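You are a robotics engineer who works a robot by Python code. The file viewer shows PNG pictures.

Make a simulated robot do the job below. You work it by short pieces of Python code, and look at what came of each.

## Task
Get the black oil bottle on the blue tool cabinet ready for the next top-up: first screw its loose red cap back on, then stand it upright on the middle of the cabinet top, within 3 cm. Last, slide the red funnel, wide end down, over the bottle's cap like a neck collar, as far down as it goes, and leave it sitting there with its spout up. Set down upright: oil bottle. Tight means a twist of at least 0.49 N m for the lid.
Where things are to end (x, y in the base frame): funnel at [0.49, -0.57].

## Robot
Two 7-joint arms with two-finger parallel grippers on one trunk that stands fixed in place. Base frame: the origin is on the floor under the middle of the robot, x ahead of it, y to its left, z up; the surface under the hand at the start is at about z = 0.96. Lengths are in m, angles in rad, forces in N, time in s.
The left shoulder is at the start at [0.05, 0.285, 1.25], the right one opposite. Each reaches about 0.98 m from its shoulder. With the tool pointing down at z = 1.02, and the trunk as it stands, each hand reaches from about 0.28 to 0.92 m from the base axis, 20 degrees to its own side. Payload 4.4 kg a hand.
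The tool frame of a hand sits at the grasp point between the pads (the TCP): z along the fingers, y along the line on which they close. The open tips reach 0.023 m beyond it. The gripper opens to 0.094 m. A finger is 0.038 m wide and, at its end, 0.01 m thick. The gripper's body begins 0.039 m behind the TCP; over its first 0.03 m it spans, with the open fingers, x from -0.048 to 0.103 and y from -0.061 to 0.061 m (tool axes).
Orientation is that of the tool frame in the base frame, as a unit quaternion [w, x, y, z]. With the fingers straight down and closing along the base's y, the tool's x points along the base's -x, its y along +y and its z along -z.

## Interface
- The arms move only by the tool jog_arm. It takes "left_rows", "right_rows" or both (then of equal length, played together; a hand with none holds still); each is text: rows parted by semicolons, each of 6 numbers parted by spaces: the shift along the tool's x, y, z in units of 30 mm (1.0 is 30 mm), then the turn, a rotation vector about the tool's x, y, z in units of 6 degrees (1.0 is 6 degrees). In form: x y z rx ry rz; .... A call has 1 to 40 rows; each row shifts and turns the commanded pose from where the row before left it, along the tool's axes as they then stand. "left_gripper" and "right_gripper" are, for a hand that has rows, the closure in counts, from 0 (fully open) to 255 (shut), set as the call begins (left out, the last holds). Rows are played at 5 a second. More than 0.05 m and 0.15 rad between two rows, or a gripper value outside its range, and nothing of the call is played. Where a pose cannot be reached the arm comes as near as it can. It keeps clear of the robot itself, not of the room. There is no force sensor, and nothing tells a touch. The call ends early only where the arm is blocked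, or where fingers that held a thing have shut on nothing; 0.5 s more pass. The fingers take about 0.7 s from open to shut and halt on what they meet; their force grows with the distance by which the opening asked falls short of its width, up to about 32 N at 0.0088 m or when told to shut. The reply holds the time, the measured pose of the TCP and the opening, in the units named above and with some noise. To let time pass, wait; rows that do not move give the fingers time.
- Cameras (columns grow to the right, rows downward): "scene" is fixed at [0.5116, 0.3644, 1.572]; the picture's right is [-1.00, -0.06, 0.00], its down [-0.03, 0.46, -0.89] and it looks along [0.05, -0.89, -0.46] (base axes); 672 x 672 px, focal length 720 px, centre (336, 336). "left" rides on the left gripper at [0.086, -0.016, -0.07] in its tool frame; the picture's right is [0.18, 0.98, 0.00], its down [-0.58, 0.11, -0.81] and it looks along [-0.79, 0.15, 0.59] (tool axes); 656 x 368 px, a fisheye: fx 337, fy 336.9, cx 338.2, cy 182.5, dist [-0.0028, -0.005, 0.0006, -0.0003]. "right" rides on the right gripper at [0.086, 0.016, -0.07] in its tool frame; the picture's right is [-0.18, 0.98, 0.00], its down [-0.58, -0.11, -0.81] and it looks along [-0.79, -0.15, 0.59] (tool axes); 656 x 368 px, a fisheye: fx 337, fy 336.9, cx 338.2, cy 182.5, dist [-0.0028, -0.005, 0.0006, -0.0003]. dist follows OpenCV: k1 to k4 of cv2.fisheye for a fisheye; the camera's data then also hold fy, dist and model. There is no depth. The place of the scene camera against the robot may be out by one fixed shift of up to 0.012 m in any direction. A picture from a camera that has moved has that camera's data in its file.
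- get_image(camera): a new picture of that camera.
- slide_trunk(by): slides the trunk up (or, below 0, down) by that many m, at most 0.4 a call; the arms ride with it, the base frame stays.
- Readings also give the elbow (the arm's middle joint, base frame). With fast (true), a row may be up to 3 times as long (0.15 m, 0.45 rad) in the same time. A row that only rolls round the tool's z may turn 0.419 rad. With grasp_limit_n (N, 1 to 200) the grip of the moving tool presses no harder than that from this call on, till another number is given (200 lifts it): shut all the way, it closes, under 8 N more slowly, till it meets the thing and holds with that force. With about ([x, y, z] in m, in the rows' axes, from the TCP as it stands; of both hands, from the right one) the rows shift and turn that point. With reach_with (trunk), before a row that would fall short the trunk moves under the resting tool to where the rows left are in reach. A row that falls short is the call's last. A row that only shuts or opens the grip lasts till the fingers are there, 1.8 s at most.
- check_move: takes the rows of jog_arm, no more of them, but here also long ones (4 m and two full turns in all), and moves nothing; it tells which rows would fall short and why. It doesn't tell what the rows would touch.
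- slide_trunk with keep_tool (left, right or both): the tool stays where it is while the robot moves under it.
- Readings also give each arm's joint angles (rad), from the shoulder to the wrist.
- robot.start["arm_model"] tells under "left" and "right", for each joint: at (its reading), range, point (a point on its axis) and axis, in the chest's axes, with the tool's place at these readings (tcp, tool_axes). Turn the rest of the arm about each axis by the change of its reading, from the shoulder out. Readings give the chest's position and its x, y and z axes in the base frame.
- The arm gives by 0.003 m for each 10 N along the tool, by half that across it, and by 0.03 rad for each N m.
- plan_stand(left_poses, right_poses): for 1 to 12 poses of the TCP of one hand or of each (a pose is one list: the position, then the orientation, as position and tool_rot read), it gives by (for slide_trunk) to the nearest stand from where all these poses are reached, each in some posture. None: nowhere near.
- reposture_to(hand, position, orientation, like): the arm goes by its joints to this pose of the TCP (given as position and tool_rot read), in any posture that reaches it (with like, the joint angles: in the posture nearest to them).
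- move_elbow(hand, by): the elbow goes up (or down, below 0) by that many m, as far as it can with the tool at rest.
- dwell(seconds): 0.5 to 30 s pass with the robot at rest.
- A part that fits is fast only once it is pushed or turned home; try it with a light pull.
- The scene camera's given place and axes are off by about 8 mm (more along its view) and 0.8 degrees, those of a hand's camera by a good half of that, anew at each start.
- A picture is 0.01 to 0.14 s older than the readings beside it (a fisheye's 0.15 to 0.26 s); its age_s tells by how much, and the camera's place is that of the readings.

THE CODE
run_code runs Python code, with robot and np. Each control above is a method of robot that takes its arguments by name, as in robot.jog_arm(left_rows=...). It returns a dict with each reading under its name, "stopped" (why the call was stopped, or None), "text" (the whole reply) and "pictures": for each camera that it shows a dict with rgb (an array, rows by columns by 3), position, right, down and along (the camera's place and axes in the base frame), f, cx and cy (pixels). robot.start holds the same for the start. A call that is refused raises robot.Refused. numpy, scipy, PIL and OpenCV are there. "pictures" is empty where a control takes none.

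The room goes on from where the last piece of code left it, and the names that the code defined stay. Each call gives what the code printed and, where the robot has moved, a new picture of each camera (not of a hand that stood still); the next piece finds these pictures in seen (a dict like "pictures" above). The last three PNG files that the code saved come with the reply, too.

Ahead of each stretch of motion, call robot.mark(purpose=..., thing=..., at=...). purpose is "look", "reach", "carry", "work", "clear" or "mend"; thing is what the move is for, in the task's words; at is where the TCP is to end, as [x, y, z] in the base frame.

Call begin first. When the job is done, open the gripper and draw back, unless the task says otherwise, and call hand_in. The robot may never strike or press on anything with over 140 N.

Request:
begin()

```text
The code runs in /workdir/runs/start0.
time_s: 0.0
left_position: [0.4251, -0.082, 1.4322]
left_tool_rot: [0.0, 0.0, 1.0, 0.0]
left_gripper_width: 0.0938
left_joint angles: [1.958, 0.024, -1.134, 1.501, -1.175, 2.011, -1.489]
left_elbow: [0.4343, 0.2778, 1.4175]
right_position: [0.3967, -0.4891, 1.419]
right_tool_rot: [0.0, 0.002, 1.0, 0.0]
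right_gripper_width: 0.0941
right_joint angles: [0.009, 2.002, 0.548, 1.869, -0.96, 1.915, -2.611]
right_elbow: [0.0666, -0.662, 1.4376]
trunk travel left (down, up): [-0.33, 0.234]
chest position: [0.0005, -0.0002, 1.2503]
chest axes: [[1.0, 0.0, 0.0], [0.0, 1.0, 0.0], [0.0, 0.0, 1.0]]
at 0 s; pictures: scene, right, left
```

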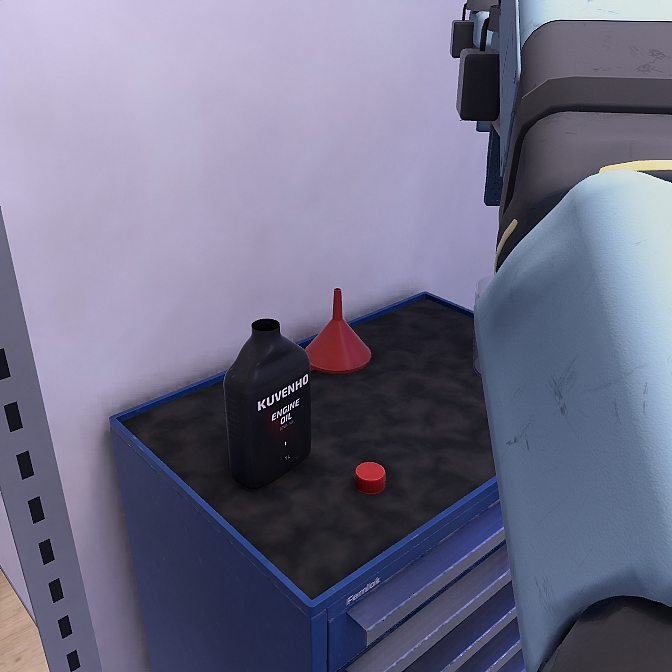

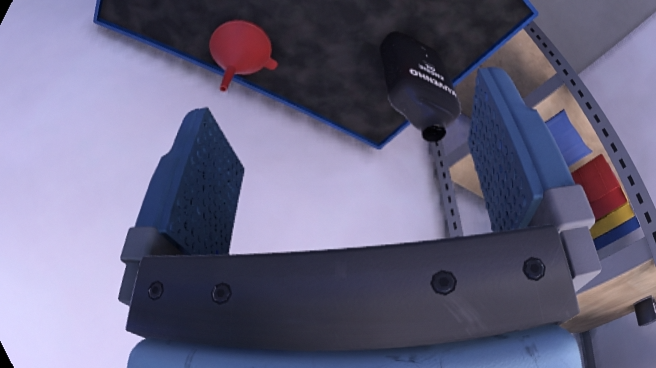

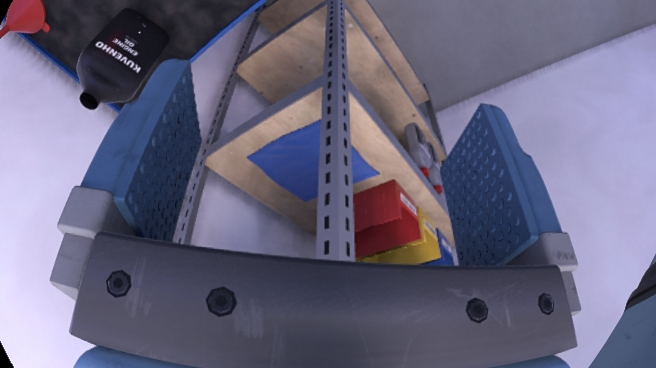

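```python
import json
s=robot.start
for k,v in s.items():
    if k=='pictures':
        for c,p in v.items():
            print(c,{a:(b if a!='rgb' else b.shape) for a,b in p.items()})
    else: print(k,v)
from PIL import Image
for c,p in s['pictures'].items():
    Image.fromarray(p['rgb']).save(f'start_{c}.png')
im=Image.fromarray(s['pictures']['scene']['rgb']).crop((90,260,520,630)).resize((1720,1480),Image.LANCZOS); im.save('a.png')
import os; print(os.getcwd(), os.listdir('.'))
print([x for x in dir(robot) if not x.startswith('_')])
```

```text
stopped None
text time_s: 0.0
left_position: [0.4251, -0.082, 1.4322]
left_tool_rot: [0.0, 0.0, 1.0, 0.0]
left_gripper_width: 0.0938
left_joint angles: [1.958, 0.024, -1.134, 1.501, -1.175, 2.011, -1.489]
left_elbow: [0.4343, 0.2778, 1.4175]
right_position: [0.3967, -0.4891, 1.419]
right_tool_rot: [0.0, 0.002, 1.0, 0.0]
right_gripper_width: 0.0941
right_joint angles: [0.009, 2.002, 0.548, 1.869, -0.96, 1.915, -2.611]
right_elbow: [0.0666, -0.662, 1.4376]
trunk travel left (down, up): [-0.33, 0.234]
chest position: [0.0005, -0.0002, 1.2503]
chest axes: [[1.0, 0.0, 0.0], [0.0, 1.0, 0.0], [0.0, 0.0, 1.0]]
time_s 0.0
left_position [0.4251, -0.082, 1.4322]
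left_tool_rot [0.0, 0.0, 1.0, 0.0]
left_gripper_width 0.0938
left_joint angles [1.958, 0.024, -1.134, 1.501, -1.175, 2.011, -1.489]
left_elbow [0.4343, 0.2778, 1.4175]
right_position [0.3967, -0.4891, 1.419]
right_tool_rot [0.0, 0.002, 1.0, 0.0]
right_gripper_width 0.0941
right_joint angles [0.009, 2.002, 0.548, 1.869, -0.96, 1.915, -2.611]
right_elbow [0.0666, -0.662, 1.4376]
trunk travel left (down, up) [-0.33, 0.234]
chest position [0.0005, -0.0002, 1.2503]
chest axes [[1.0, 0.0, 0.0], [0.0, 1.0, 0.0], [0.0, 0.0, 1.0]]
scene {'position': array([0.5116, 0.3644, 1.572 ]), 'right': array([-0.9983, -0.0584,  0.    ]), 'down': array([-0.0267,  0.4569, -0.8891]), 'along': array([ 0.0519, -0.8876, -0.4576]), 'f': 719.9, 'cx': 336.0, 'cy': 336.0, 'age_s': 0.025, 'rgb': (672, 672, 3)}
right {'position': array([ 0.3093, -0.472 ,  1.4897]), 'right': array([1.866e-01, 9.824e-01, 4.000e-04]), 'down': array([ 0.5818, -0.1108,  0.8058]), 'along': array([ 0.7917, -0.1501, -0.5922]), 'f': 337.0, 'cx': 338.2, 'cy': 182.5, 'fy': 336.9, 'dist': array([-0.0028, -0.005 ,  0.0006, -0.0003]), 'model': 'fisheye', 'age_s': 0.166, 'rgb': (368, 656, 3)}
left {'position': array([ 0.338 , -0.0986,  1.5016]), 'right': array([-1.831e-01,  9.831e-01, -4.000e-04]), 'down': array([0.5823, 0.1088, 0.8057]), 'along': array([ 0.7921,  0.1473, -0.5924]), 'f': 337.0, 'cx': 338.2, 'cy': 182.5, 'fy': 336.9, 'dist': array([-0.0028, -0.005 ,  0.0006, -0.0003]), 'model': 'fisheye', 'age_s': 0.184, 'rgb': (368, 656, 3)}
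arm_model {'left': {'at': [1.95843, 0.02426, -1.13411, 1.50133, -1.17461, 2.00992, -1.48807], 'range': [[-1.15192, 2.96706], [-0.40143, 2.56563], [-2.56563, 2.56563], [0.03491, 2.51327], [-2.86234, 2.86234], [-2.00713, 2.00713], [-3.00197, 3.00197]], 'point': [[0.05, 0.2094, 0.0], [0.05, 0.285, 0.0], [0.1666, 0.2881, 0.0476], [0.4359, 0.2771, 0.1667], [0.445, 0.1634, 0.2282], [0.4246, -0.0819, 0.3438], [0.4246, -0.0819, 0.2888]], 'axis': [[0.0, -1.0, 0.0], [-0.3781, 0.0, 0.9258], [-0.9255, -0.0243, -0.3779], [0.3521, -0.4229, -0.835], [0.0749, 0.902, -0.4252], [0.9966, -0.0827, 0.0], [0.0, 0.0001, 1.0]], 'slides': [False, False, False, False, False, False, False], 'tcp': [0.4246, -0.082, 0.1818], 'tool_axes': [[-1.0, 0.0001, 0.0], [0.0001, 1.0, -0.0001], [0.0, -0.0001, -1.0]]}, 'right': {'at': [0.0082, 2.00137, 0.54856, 1.86995, -0.95923, 1.91393, -2.61101], 'range': [[-1.15192, 2.96706], [-0.40143, 2.56563], [-2.56563, 2.56563], [0.03491, 2.51327], [-2.86234, 2.86234], [-2.00713, 2.00713], [-3.00197, 3.00197]], 'point': [[0.05, -0.2094, 0.0], [0.05, -0.285, 0.0], [0.0496, -0.3995, 0.0526], [0.0655, -0.6623, 0.1849], [0.1745, -0.6175, 0.2388], [0.3955, -0.488, 0.3304], [0.3955, -0.488, 0.2754]], 'axis': [[0.0, -1.0, 0.0], [-1.0, 0.0, -0.0083], [-0.0035, -0.9087, 0.4175], [-0.5279, 0.3562, 0.771], [0.8126, 0.4758, 0.3365], [-0.5053, 0.8629, 0.0], [0.0, 0.0, -1.0]], 'slides': [False, False, False, False, False, False, False], 'tcp': [0.3955, -0.488, 0.1684], 'tool_axes': [[-1.0, 0.0009, 0.0], [0.0009, 1.0, 0.0], [0.0, 0.0, -1.0]]}}
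/workdir/runs/start0 ['start_scene.png', 'now.json', '.link', '.new', 'a.png', '.mark', '.shown', 'start_right.png', 'printed.txt', 'start_left.png', 'pics']
['Refused', 'start']
at 0 s; pictures: start_right.png, start_left.png, a.png
```

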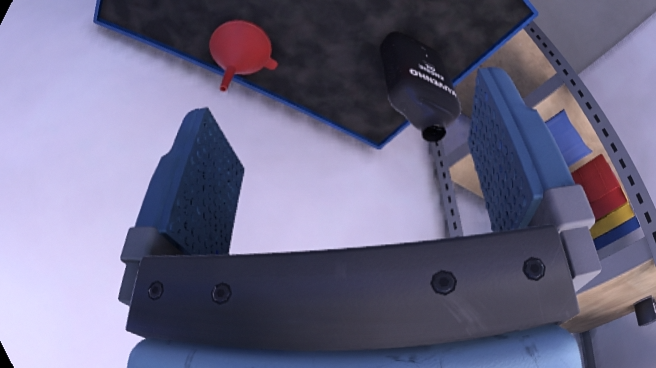

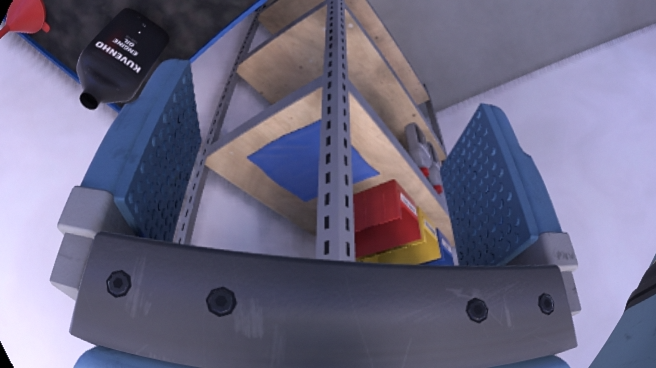

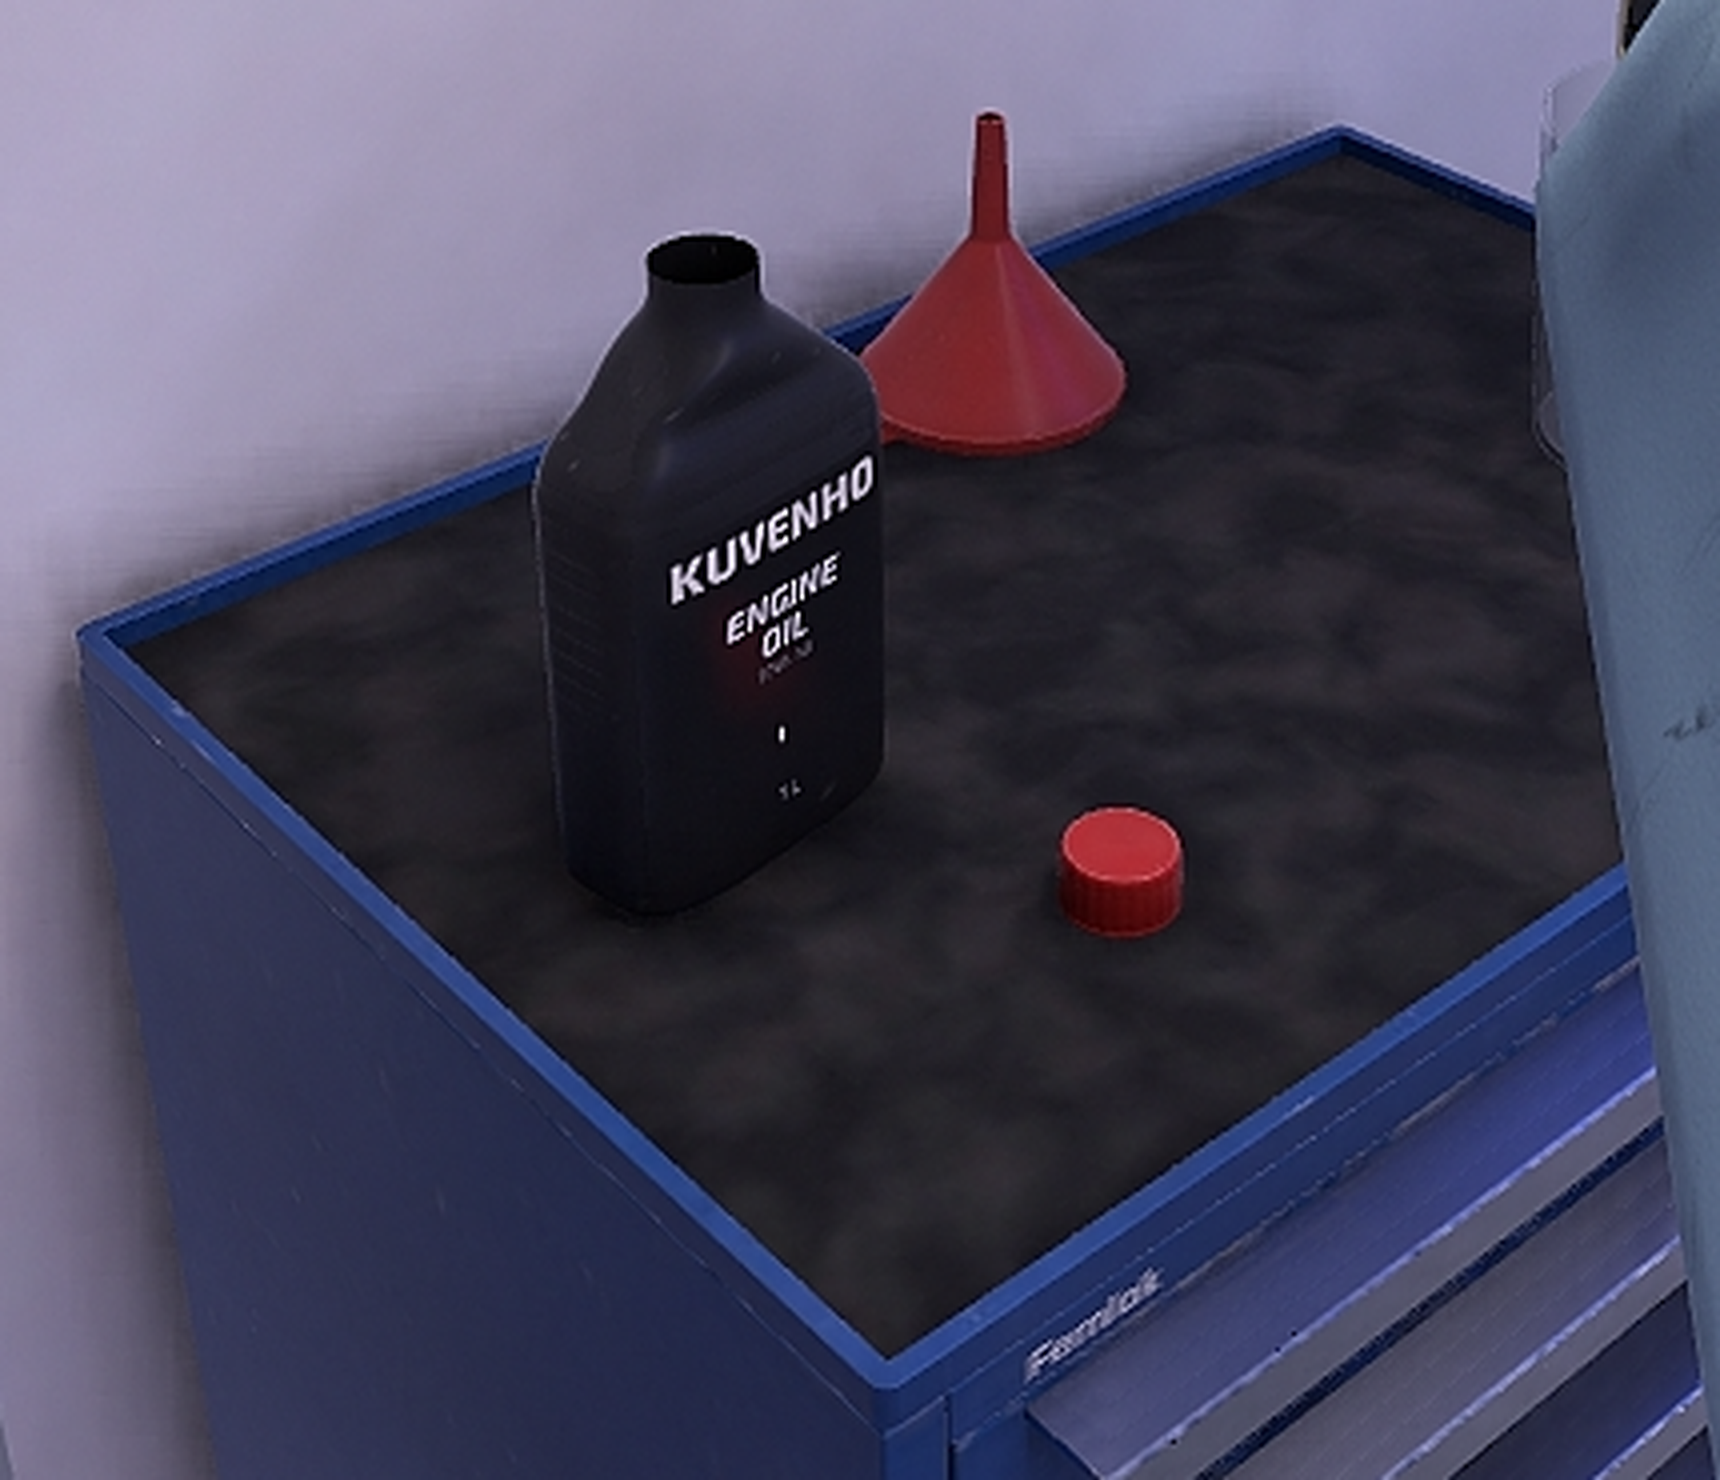

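```python
import cv2
from scipy.spatial.transform import Rotation as Rot
np.set_printoptions(precision=4,suppress=True)
def ray(p,u,v):
    if p.get('model')=='fisheye':
        K=np.array([[p['f'],0,p['cx']],[0,p['fy'],p['cy']],[0,0,1]])
        x=(u-p['cx'])/p['f']; y=(v-p['cy'])/p['fy']; td=np.hypot(x,y); k=p['dist']; t=td
        for _ in range(20):
            t=td/(1+k[0]*t**2+k[1]*t**4+k[2]*t**6+k[3]*t**8)
        d=np.array([np.sin(t)*x/td,np.sin(t)*y/td,np.cos(t)])
    else:
        d=np.array([(u-p['cx'])/p['f'],(v-p['cy'])/p['f'],1.0])
    w=d[0]*np.array(p['right'])+d[1]*np.array(p['down'])+d[2]*np.array(p['along'])
    return np.array(p['position'],float),w/np.linalg.norm(w)
def proj(p,X):
    X=np.atleast_2d(X)-np.array(p['position'])
    x=X@p['right'];y=X@p['down'];z=X@p['along']
    if p.get('model')=='fisheye':
        r=np.hypot(x,y);t=np.arctan2(r,z);k=p['dist']
        td=t*(1+k[0]*t**2+k[1]*t**4+k[2]*t**6+k[3]*t**8)
        o=np.c_[p['cx']+p['f']*td*x/r,p['cy']+p['fy']*td*y/r]
    else: o=np.c_[p['cx']+p['f']*x/z,p['cy']+p['f']*y/z]
    return o if len(o)>1 else o[0]
def onz(p,u,v,z):
    o,d=ray(p,u,v); return o+d*(z-o[2])/d[2]
def tri(*obs):
    A=np.zeros((3,3));b=np.zeros(3);rs=[]
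    for p,u,v in obs:
        o,d=ray(p,u,v);M=np.eye(3)-np.outer(d,d);A+=M;b+=M@o;rs.append((o,M))
    X=np.linalg.solve(A,b);return X,[round(float(np.linalg.norm(M@(X-o))),4) for o,M in rs]
from PIL import ImageDraw
def zoom(p,box,sc,name,gamma=1.0,pts=None,step=10):
    a=p['rgb'] if isinstance(p,dict) else p
    a=(255*(a/255.)**gamma).astype(np.uint8)
    im=Image.fromarray(a).crop(box).resize(((box[2]-box[0])*sc,(box[3]-box[1])*sc),Image.BICUBIC)
    d=ImageDraw.Draw(im)
    # pixel-index coordinates: centre of pixel i is i
    for u in range((box[0]//step+1)*step,box[2],step):
        x=(u-box[0]+.5)*sc; d.line([x,0,x,8],fill=(255,255,0)); d.text((x+2,8),str(u),fill=(255,255,0))
    for v in range((box[1]//step+1)*step,box[3],step):
        y=(v-box[1]+.5)*sc; d.line([0,y,8,y],fill=(255,255,0)); d.text((10,y-4),str(v),fill=(255,255,0))
    if pts is not None:
        for u,v in np.atleast_2d(pts):
            x=(u-box[0]+.5)*sc;y=(v-box[1]+.5)*sc; d.ellipse([x-1.5,y-1.5,x+1.5,y+1.5],fill=(0,255,0))
    im.save(name)
P0=s['pictures'];S,R0,L0=P0['scene'],P0['right'],P0['left']
zoom(R0,(180,0,560,170),4,'a.png',0.7,step=20)
zoom(L0,(0,0,280,130),5,'b.png',0.7,step=20)
zoom(S,(210,275,400,505),6,'c.png',0.6)
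print('mouth',tri((S,265.3,324.5),(R0,434,133),(L0,88,101)))
print('funnel tip',tri((S,337,289),(R0,223.5,89)))
print('corner',tri((S,110,418),(R0,380,149)))
print('corner',tri((S,311,606),(R0,537,14)))
print('corner',tri((S,424.5,291.5),(R0,95,22)))
```

```text
mouth (array([ 0.6376, -0.4068,  1.1843]), [0.0054, 0.0036, 0.0027])
funnel tip (array([ 0.5681, -0.6931,  1.1078]), [0.0051, 0.0051])
corner (array([ 0.885 , -0.4854,  0.9855]), [0.006, 0.006])
corner (array([ 0.5688, -0.1695,  0.9806]), [0.0001, 0.0001])
corner (array([ 0.4115, -0.9269,  1.0068]), [0.0037, 0.0037])
at 0 s; pictures: a.png, b.png, c.png
```

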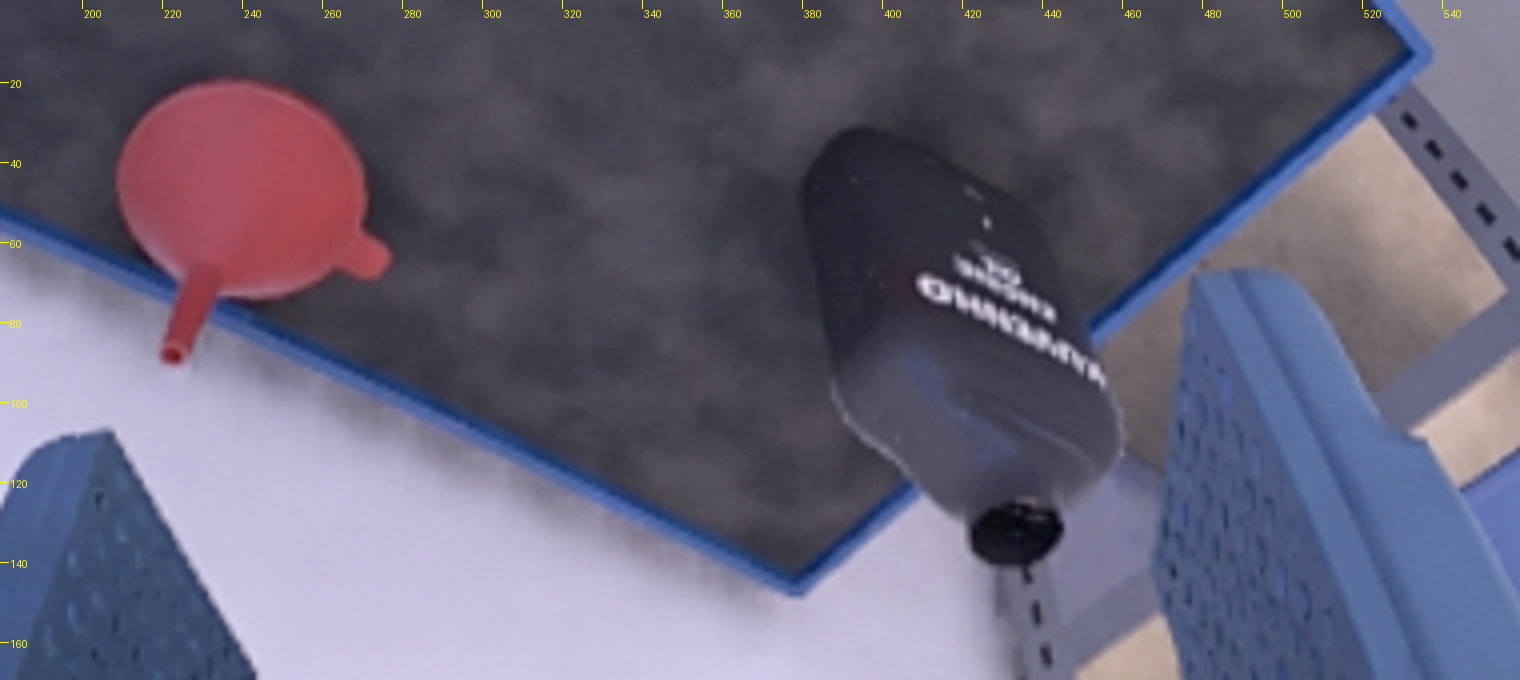

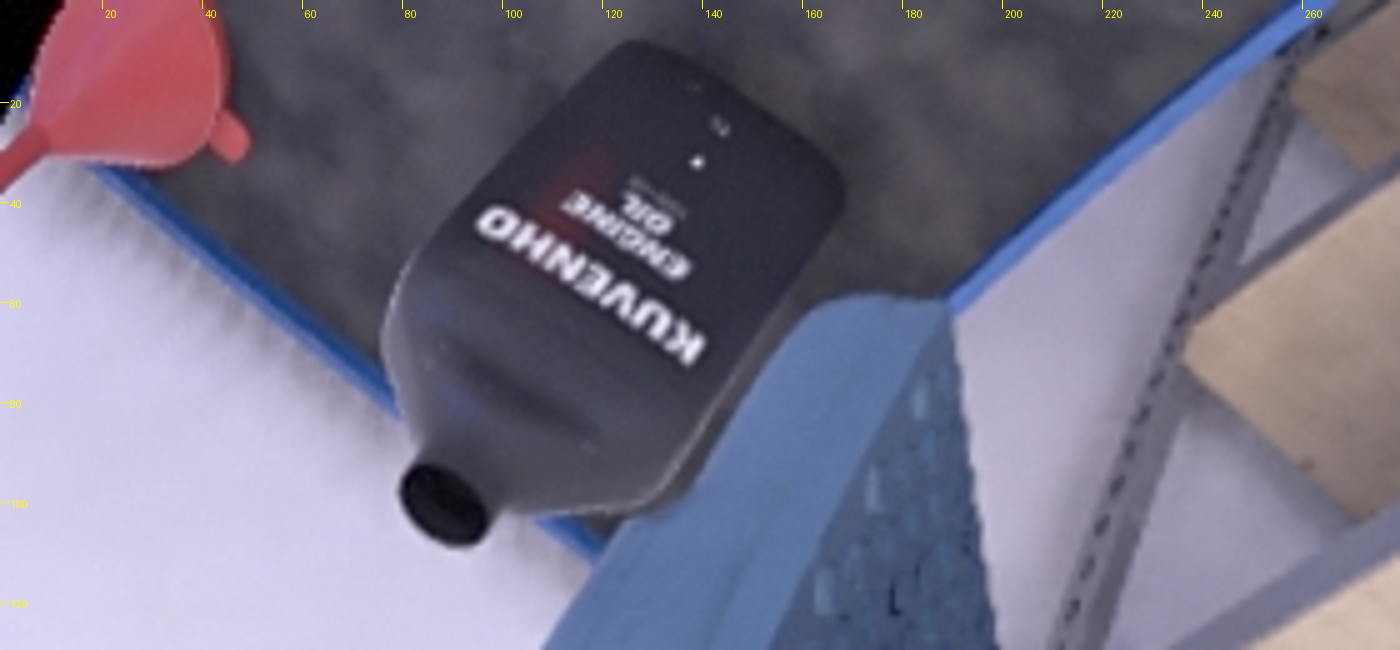

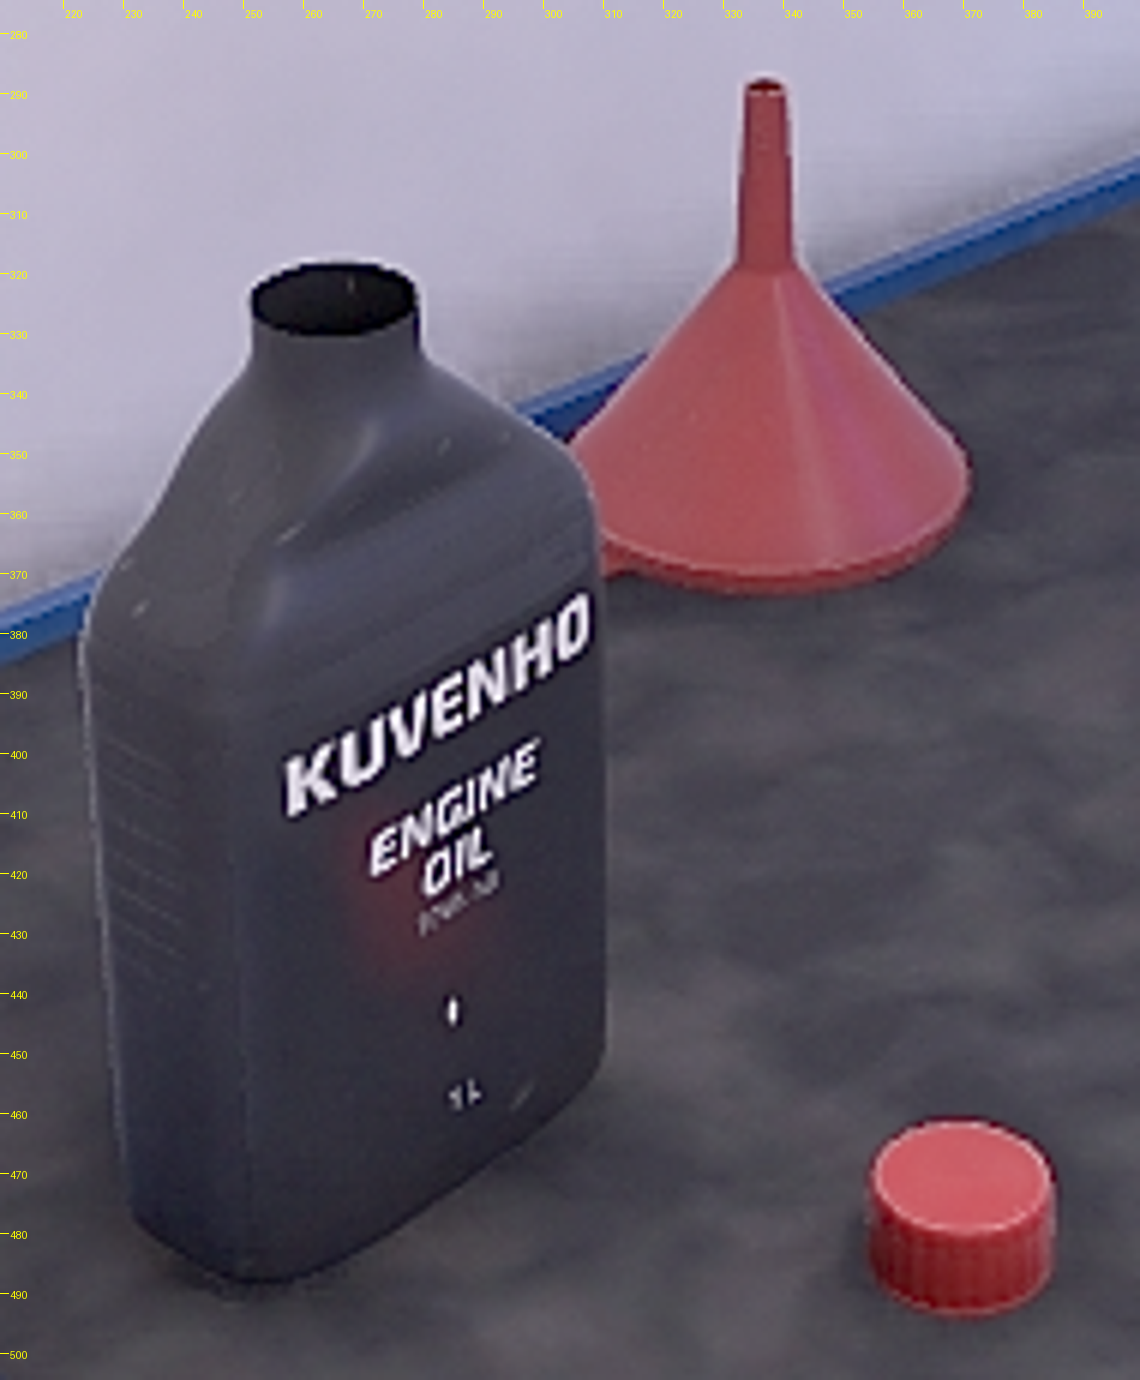

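```python
def tile(items,name,cols=3):
    ims=[]
    for p,box,sc,g in items:
        zoom(p,box,sc,'/tmp/t.png',g,step=5 if sc>=10 else 10); ims.append(Image.open('/tmp/t.png').copy())
    w=max(i.width for i in ims);h=max(i.height for i in ims)
    o=Image.new('RGB',(w*cols,h*((len(ims)+cols-1)//cols)))
    for k,i in enumerate(ims): o.paste(i,((k%cols)*w,(k//cols)*h))
    o.save(name)
def bx(u,v,r=20): return (u-r,v-r,u+r,v+r)
tile([(S,bx(115,418),12,.7),(S,bx(311,602),12,.7),(S,bx(425,295),12,.7),(R0,bx(378,142),12,.7),(R0,bx(530,20),12,.7),(R0,bx(100,20),12,.7)],'a.png')
zoom(S,(400,0,672,420),3,'b.png',0.8,step=20)
zoom(L0,(150,0,500,280),4,'c.png',0.8,step=20)
```

```text
at 0 s; pictures: a.png, b.png, c.png
```

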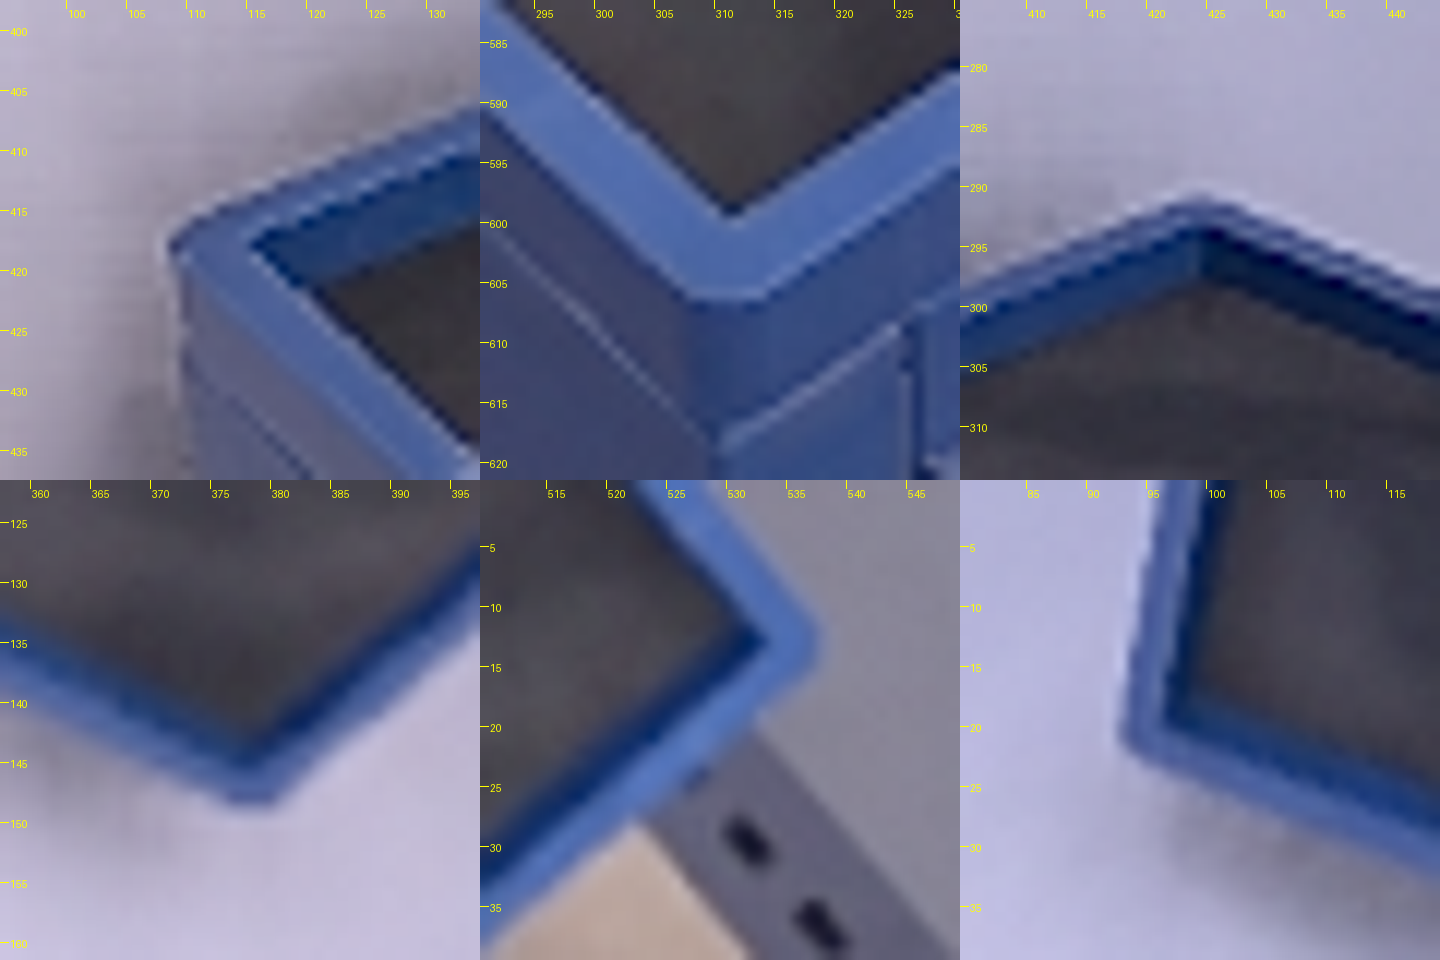

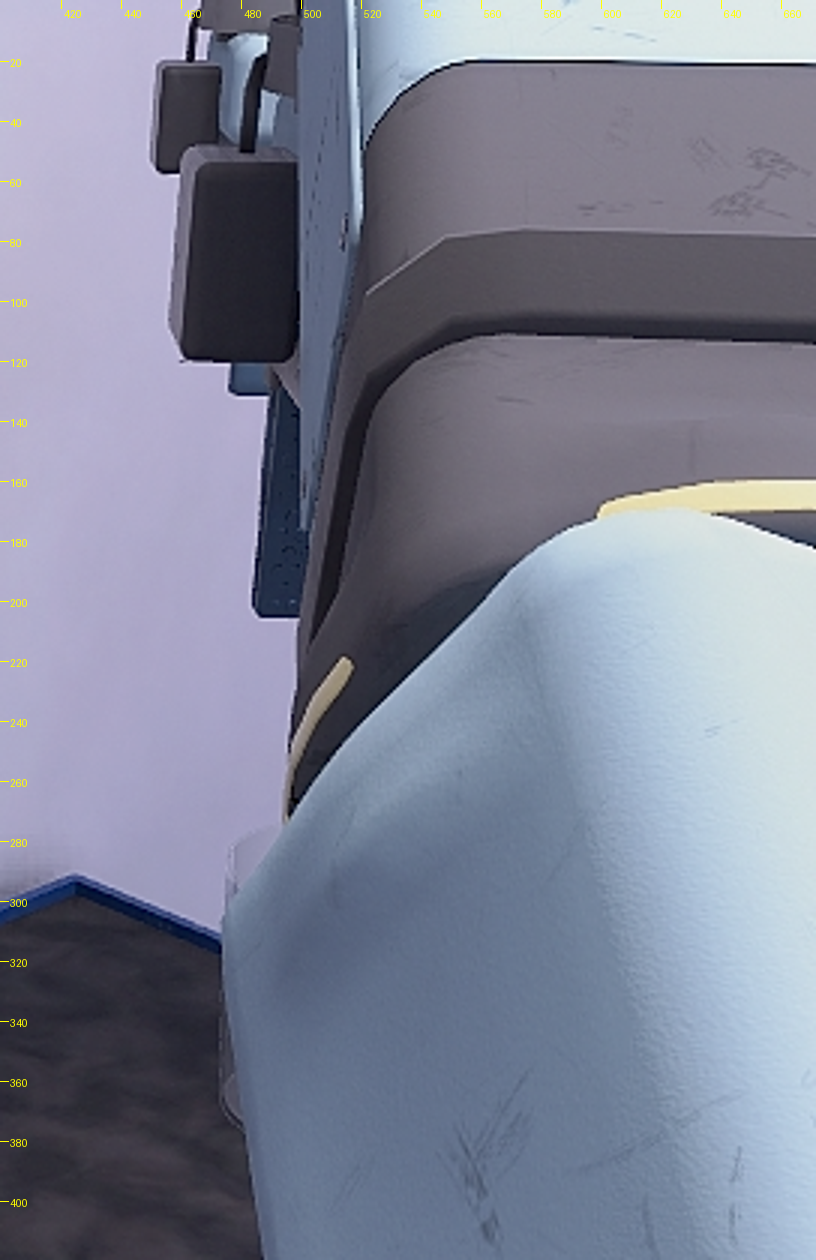

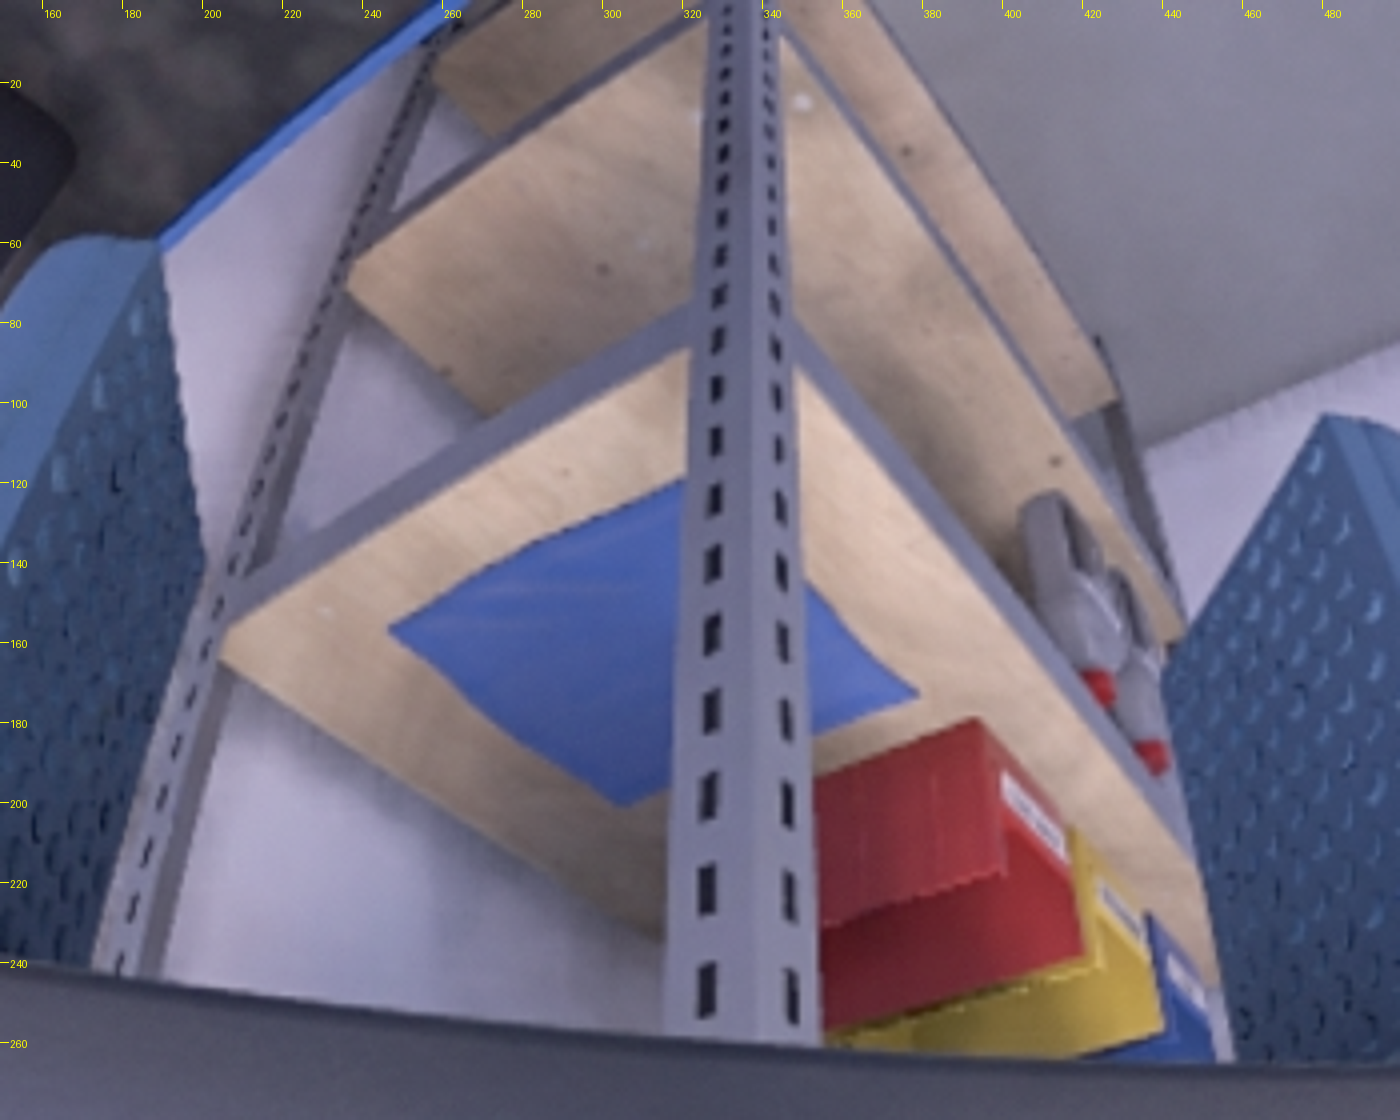

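```python
from scipy.optimize import least_squares
for n,p in P0.items(): p['cam']=n
def corr(p,c):
    M=np.array([p['right'],p['down'],p['along']]).T
    U,_,Vt=np.linalg.svd(M);M=U@Vt
    q=dict(p); q['position']=np.array(p['position'])+M@c[:3]
    M2=M@Rot.from_rotvec(c[3:6]).as_matrix()
    q['right'],q['down'],q['along']=M2.T
    return q
OBS={'mouth':[(S,265.2,324.3),(R0,433.2,132.5),(L0,88.3,100.3)],
'ftip':[(S,336.9,288.8),(R0,222.7,87.8)],
'drop':[(S,285,443),(R0,426,54.7),(L0,139,31.8)],
'O':[(S,305,378.3),(L0,98,44),(R0,412.5,71.5)],
'1L':[(S,287.2,457),(L0,143.5,25),(R0,423,47.3)],
'tab':[(R0,274.8,66.5),(L0,48,31)],
'cA':[(S,114.8,417.7),(R0,378.2,145.8)],
'cB':[(S,311.3,599.8),(R0,533.5,12.8)],
'cC':[(S,424.5,293.2),(R0,96.3,20.2)]}
names=list(OBS)
CN=['scene','right','left']
SIG={'scene':np.array([.007,.007,.010,.01,.01,.01]),'right':np.array([.003,.003,.004,.006,.006,.006]),'left':np.array([.003,.003,.004,.006,.006,.006])}
def res(x):
    C={n:x[6*i:6*i+6] for i,n in enumerate(CN)};X={n:x[18+3*i:21+3*i] for i,n in enumerate(names)}
    r=[C[n]/SIG[n] for n in CN]
    for n in names:
        for p,u,v in OBS[n]: r.append((proj(corr(p,C[p['cam']]),X[n])-[u,v])/0.5)
    A,B,Cc=X['cA'],X['cB'],X['cC']
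    r.append([(A[2]-B[2])/.0003,(A[2]-Cc[2])/.0003,(B-A)@(Cc-A)/.0002,(A[2]-0.968)/.006])
    r.append(((B+Cc)[:2]/2-[.49,-.57])/.004)
    return np.concatenate(r)
x0=np.concatenate([np.zeros(18)]+[tri(*OBS[n])[0] for n in names])
f=least_squares(res,x0);print(f.cost,f.fun.round(1))
CAL={n:f.x[6*i:6*i+6] for i,n in enumerate(CN)};X={n:f.x[18+3*i:21+3*i] for i,n in enumerate(names)}
sd=np.sqrt(np.diag(np.linalg.inv(f.jac.T@f.jac)))
print(CAL)
for i,n in enumerate(names):print(n,X[n],sd[18+3*i:21+3*i])
print((X['cB']+X['cC'])/2,np.linalg.norm(X['cA']-X['cB']),np.linalg.norm(X['cA']-X['cC']),np.degrees(np.arctan2(*(X['cA']-X['cC'])[1::-1])))
Sc,Rc,Lc=[corr(P0[n],CAL[n]) for n in CN]
zm=X['cA'][2]-.008
print('cap',onz(Sc,369.7,470.7,zm+.023),'glass',onz(Sc,474,365,zm))
for uv in [(232,478),(243,486),(252,488.5),(263,487),(280,477),(300,463),(310,452)]: print(uv,onz(Sc,*uv,zm))
```

```text
6.23166954419463 [-0.   0.4  1.1 -1.  -0.  -0.3 -0.8 -0.3 -0.7 -0.7 -0.4 -1.   0.7  0.4
  0.8  0.1  0.7  0.8  0.1  0.1 -0.1 -0.2 -0.   0.4  0.3  0.2 -0.   0.3
 -0.   0.2  0.2 -0.  -0.5  0.   0.3 -0.3  0.7  0.4 -0.3 -0.2 -0.5 -0.3
 -0.  -0.3  0.2 -0.5  0.1  0.6  0.  -0.7  0.1  0.3 -0.1  0.7 -0.1 -0.1
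 -0.1 -0.3 -0.2 -0.2  0.  -0.4 -0.  -0.  -0.1  0.6  0.2  0.2]
{'scene': array([-0.    ,  0.0028,  0.0108, -0.0097, -0.0002, -0.0026]), 'right': array([-0.0025, -0.0008, -0.0028, -0.0042, -0.0023, -0.0058]), 'left': array([0.0021, 0.0011, 0.0033, 0.0007, 0.0042, 0.0051])}
mouth [ 0.6419 -0.4076  1.1743] [0.0029 0.0024 0.0029]
ftip [ 0.573  -0.7074  1.0892] [0.003  0.0035 0.0035]
drop [ 0.6206 -0.3881  1.0149] [0.0029 0.0025 0.0037]
O [ 0.5968 -0.4227  1.0916] [0.0027 0.0024 0.0033]
1L [ 0.6189 -0.3889  0.9926] [0.0029 0.0025 0.0038]
tab [ 0.6329 -0.6591  0.9647] [0.0042 0.0038 0.0061]
cA [ 0.8832 -0.4923  0.9715] [0.0042 0.0033 0.0039]
cB [ 0.5685 -0.1771  0.9715] [0.0028 0.003  0.0039]
cC [ 0.413  -0.9617  0.9715] [0.0034 0.0052 0.0039]
[ 0.4907 -0.5694  0.9715] 0.4454247154467857 0.6643007446629182 44.95024897111488
cap [ 0.5116 -0.375   0.9865] glass [ 0.3434 -0.6938  0.9635]
(232, 478) [ 0.6904 -0.3778  0.9635]
(243, 486) [ 0.6733 -0.3629  0.9635]
(252, 488.5) [ 0.661  -0.3587  0.9635]
(263, 487) [ 0.6474 -0.3625  0.9635]
(280, 477) [ 0.6282 -0.3838  0.9635]
(300, 463) [ 0.6052 -0.4146  0.9635]
(310, 452) [ 0.5941 -0.4396  0.9635]
at 0 s; pictures: none, as the robot has not moved
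```

```python
def rr(c,w,d,r,yaw,n=12):
    pts=[]
    for k,(sx,sy) in enumerate([(1,1),(-1,1),(-1,-1),(1,-1)]):
        for a in np.linspace(k*np.pi/2,(k+1)*np.pi/2,n): pts.append([sx*(w/2-r)+r*np.cos(a),sy*(d/2-r)+r*np.sin(a)])
    Rm=np.array([[np.cos(yaw),-np.sin(yaw)],[np.sin(yaw),np.cos(yaw)]])
    return np.array(pts)@Rm.T+c
def sdf(P,c,w,d,r,yaw):
    Rm=np.array([[np.cos(yaw),-np.sin(yaw)],[np.sin(yaw),np.cos(yaw)]])
    q=np.abs((np.atleast_2d(P)-c)@Rm)-[w/2-r,d/2-r]
    return np.linalg.norm(np.maximum(q,0),axis=1)+np.minimum(q.max(1),0)-r
sil=[(Sc,223.7,390),(Sc,226.5,430),(Sc,229.5,465),(Sc,309.3,375),(Sc,310,410),(Sc,310.4,445),(Rc,380,52),(Rc,386.5,90),(Rc,441,60),(Rc,453.5,86),(Lc,116,14.5),(Lc,90,42.5),(Lc,166,43.5),(Lc,141,84)]
base=[(Sc,232,478),(Sc,243,486.3),(Sc,252,488.5),(Sc,263,487),(Sc,280,477),(Sc,300,463),(Rc,394,31),(Rc,415,38),(Rc,385,34.5),(Lc,127,7.5),(Lc,150,20),(Lc,166,32)]
def rb(x):
    c=x[:2];r=[]
    for p,u,v in sil:
        o,d=ray(p,u,v);t=np.linspace(0.3,1.2,3000);r.append(sdf(o[:2]+t[:,None]*d[:2],c,*x[2:6]).min())
    for p,u,v in base: r.append(sdf(onz(p,u,v,x[6])[:2],c,*x[2:6])[0]*.6)
    return np.array(r)*1000
g=least_squares(rb,[.642,-.408,.105,.06,.015,.87,.965],diff_step=1e-4);print(g.x,np.degrees(g.x[5]),g.fun.round(1))
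B=g.x
# sizes
def size(p,u1,u2,v,Xp):
    dep=(Xp-p['position'])@p['along'];return (u2-u1)*dep/p['f']
print('neck',size(Sc,251,279.3,324,X['mouth']),'cap',size(Sc,354.3,385.4,470,np.array([.5116,-.375,.9865])))
def onvert(p,u,v,xy):
    o,d=ray(p,u,v);t=((np.array(xy)-o[:2])@d[:2])/(d[:2]@d[:2]);return o+t*d
print('neck base',onvert(Sc,265,334,X['mouth'][:2]))
print('cap top/bot',onvert(Sc,369.7,470.7,[.5116,-.375]),onvert(Sc,369.3,484.7,[.5116,-.375]))
for v,u1,u2 in [(289,333.5,340.5),(318,332.3,342),(353,303,371),(356,303,371)]:
    Xp=onvert(Sc,337,v,X['ftip'][:2]);print('funnel',Xp,size(Sc,u1,u2,v,Xp))
# shelf post
o1,d1=ray(Sc,60,480);o2,d2=ray(Lc,318,180);o3,d3=ray(Lc,352,180)
for o,d in [(o2,d2),(o3,d3)]:
    t=np.linalg.solve(np.c_[d1[:2],-d[:2]],o[:2]-o1[:2]);print('post',o1+t[0]*d1)
pts=np.vstack([np.c_[rr(B[:2],*B[2:6]),np.full(48,z)] for z in (B[6],1.04,1.115)])
zoom(S,(210,305,330,505),5,'a.png',.6,proj(Sc,pts));zoom(L0,(60,0,200,130),7,'b.png',.6,proj(Lc,pts));zoom(R0,(360,20,490,150),7,'c.png',.6,proj(Rc,pts))
```

```text
[ 0.6428 -0.4083  0.1173  0.0599  0.0238  0.9061  0.9683] 51.91836463290007 [-0.3  0.3  0.2  0.2  0.3  0.1  0.  -0.3 -1.7  1.9  0.6 -0.5 -1.8  1.3
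 -0.2  0.1  0.2  0.3  0.7  0.1 -1.2 -0.5  0.6 -0.6 -0.3 -0.3]
neck 0.03392944811341216 cap 0.03953578655155604
neck base [ 0.6427 -0.4074  1.1613]
cap top/bot [ 0.5116 -0.375   0.9865] [ 0.5116 -0.375   0.9639]
funnel [ 0.573  -0.7074  1.089 ] 0.011319418388087761
funnel [ 0.5729 -0.7074  1.0367] 0.016014152945962833
funnel [ 0.5727 -0.7074  0.9706] 0.1151768996283717
funnel [ 0.5727 -0.7074  0.9648] 0.11543361073492471
post [ 0.7391 -0.0502  1.2234]
post [ 0.7136 -0.0046  1.2617]
at 0 s; pictures: a.png, b.png, c.png
```

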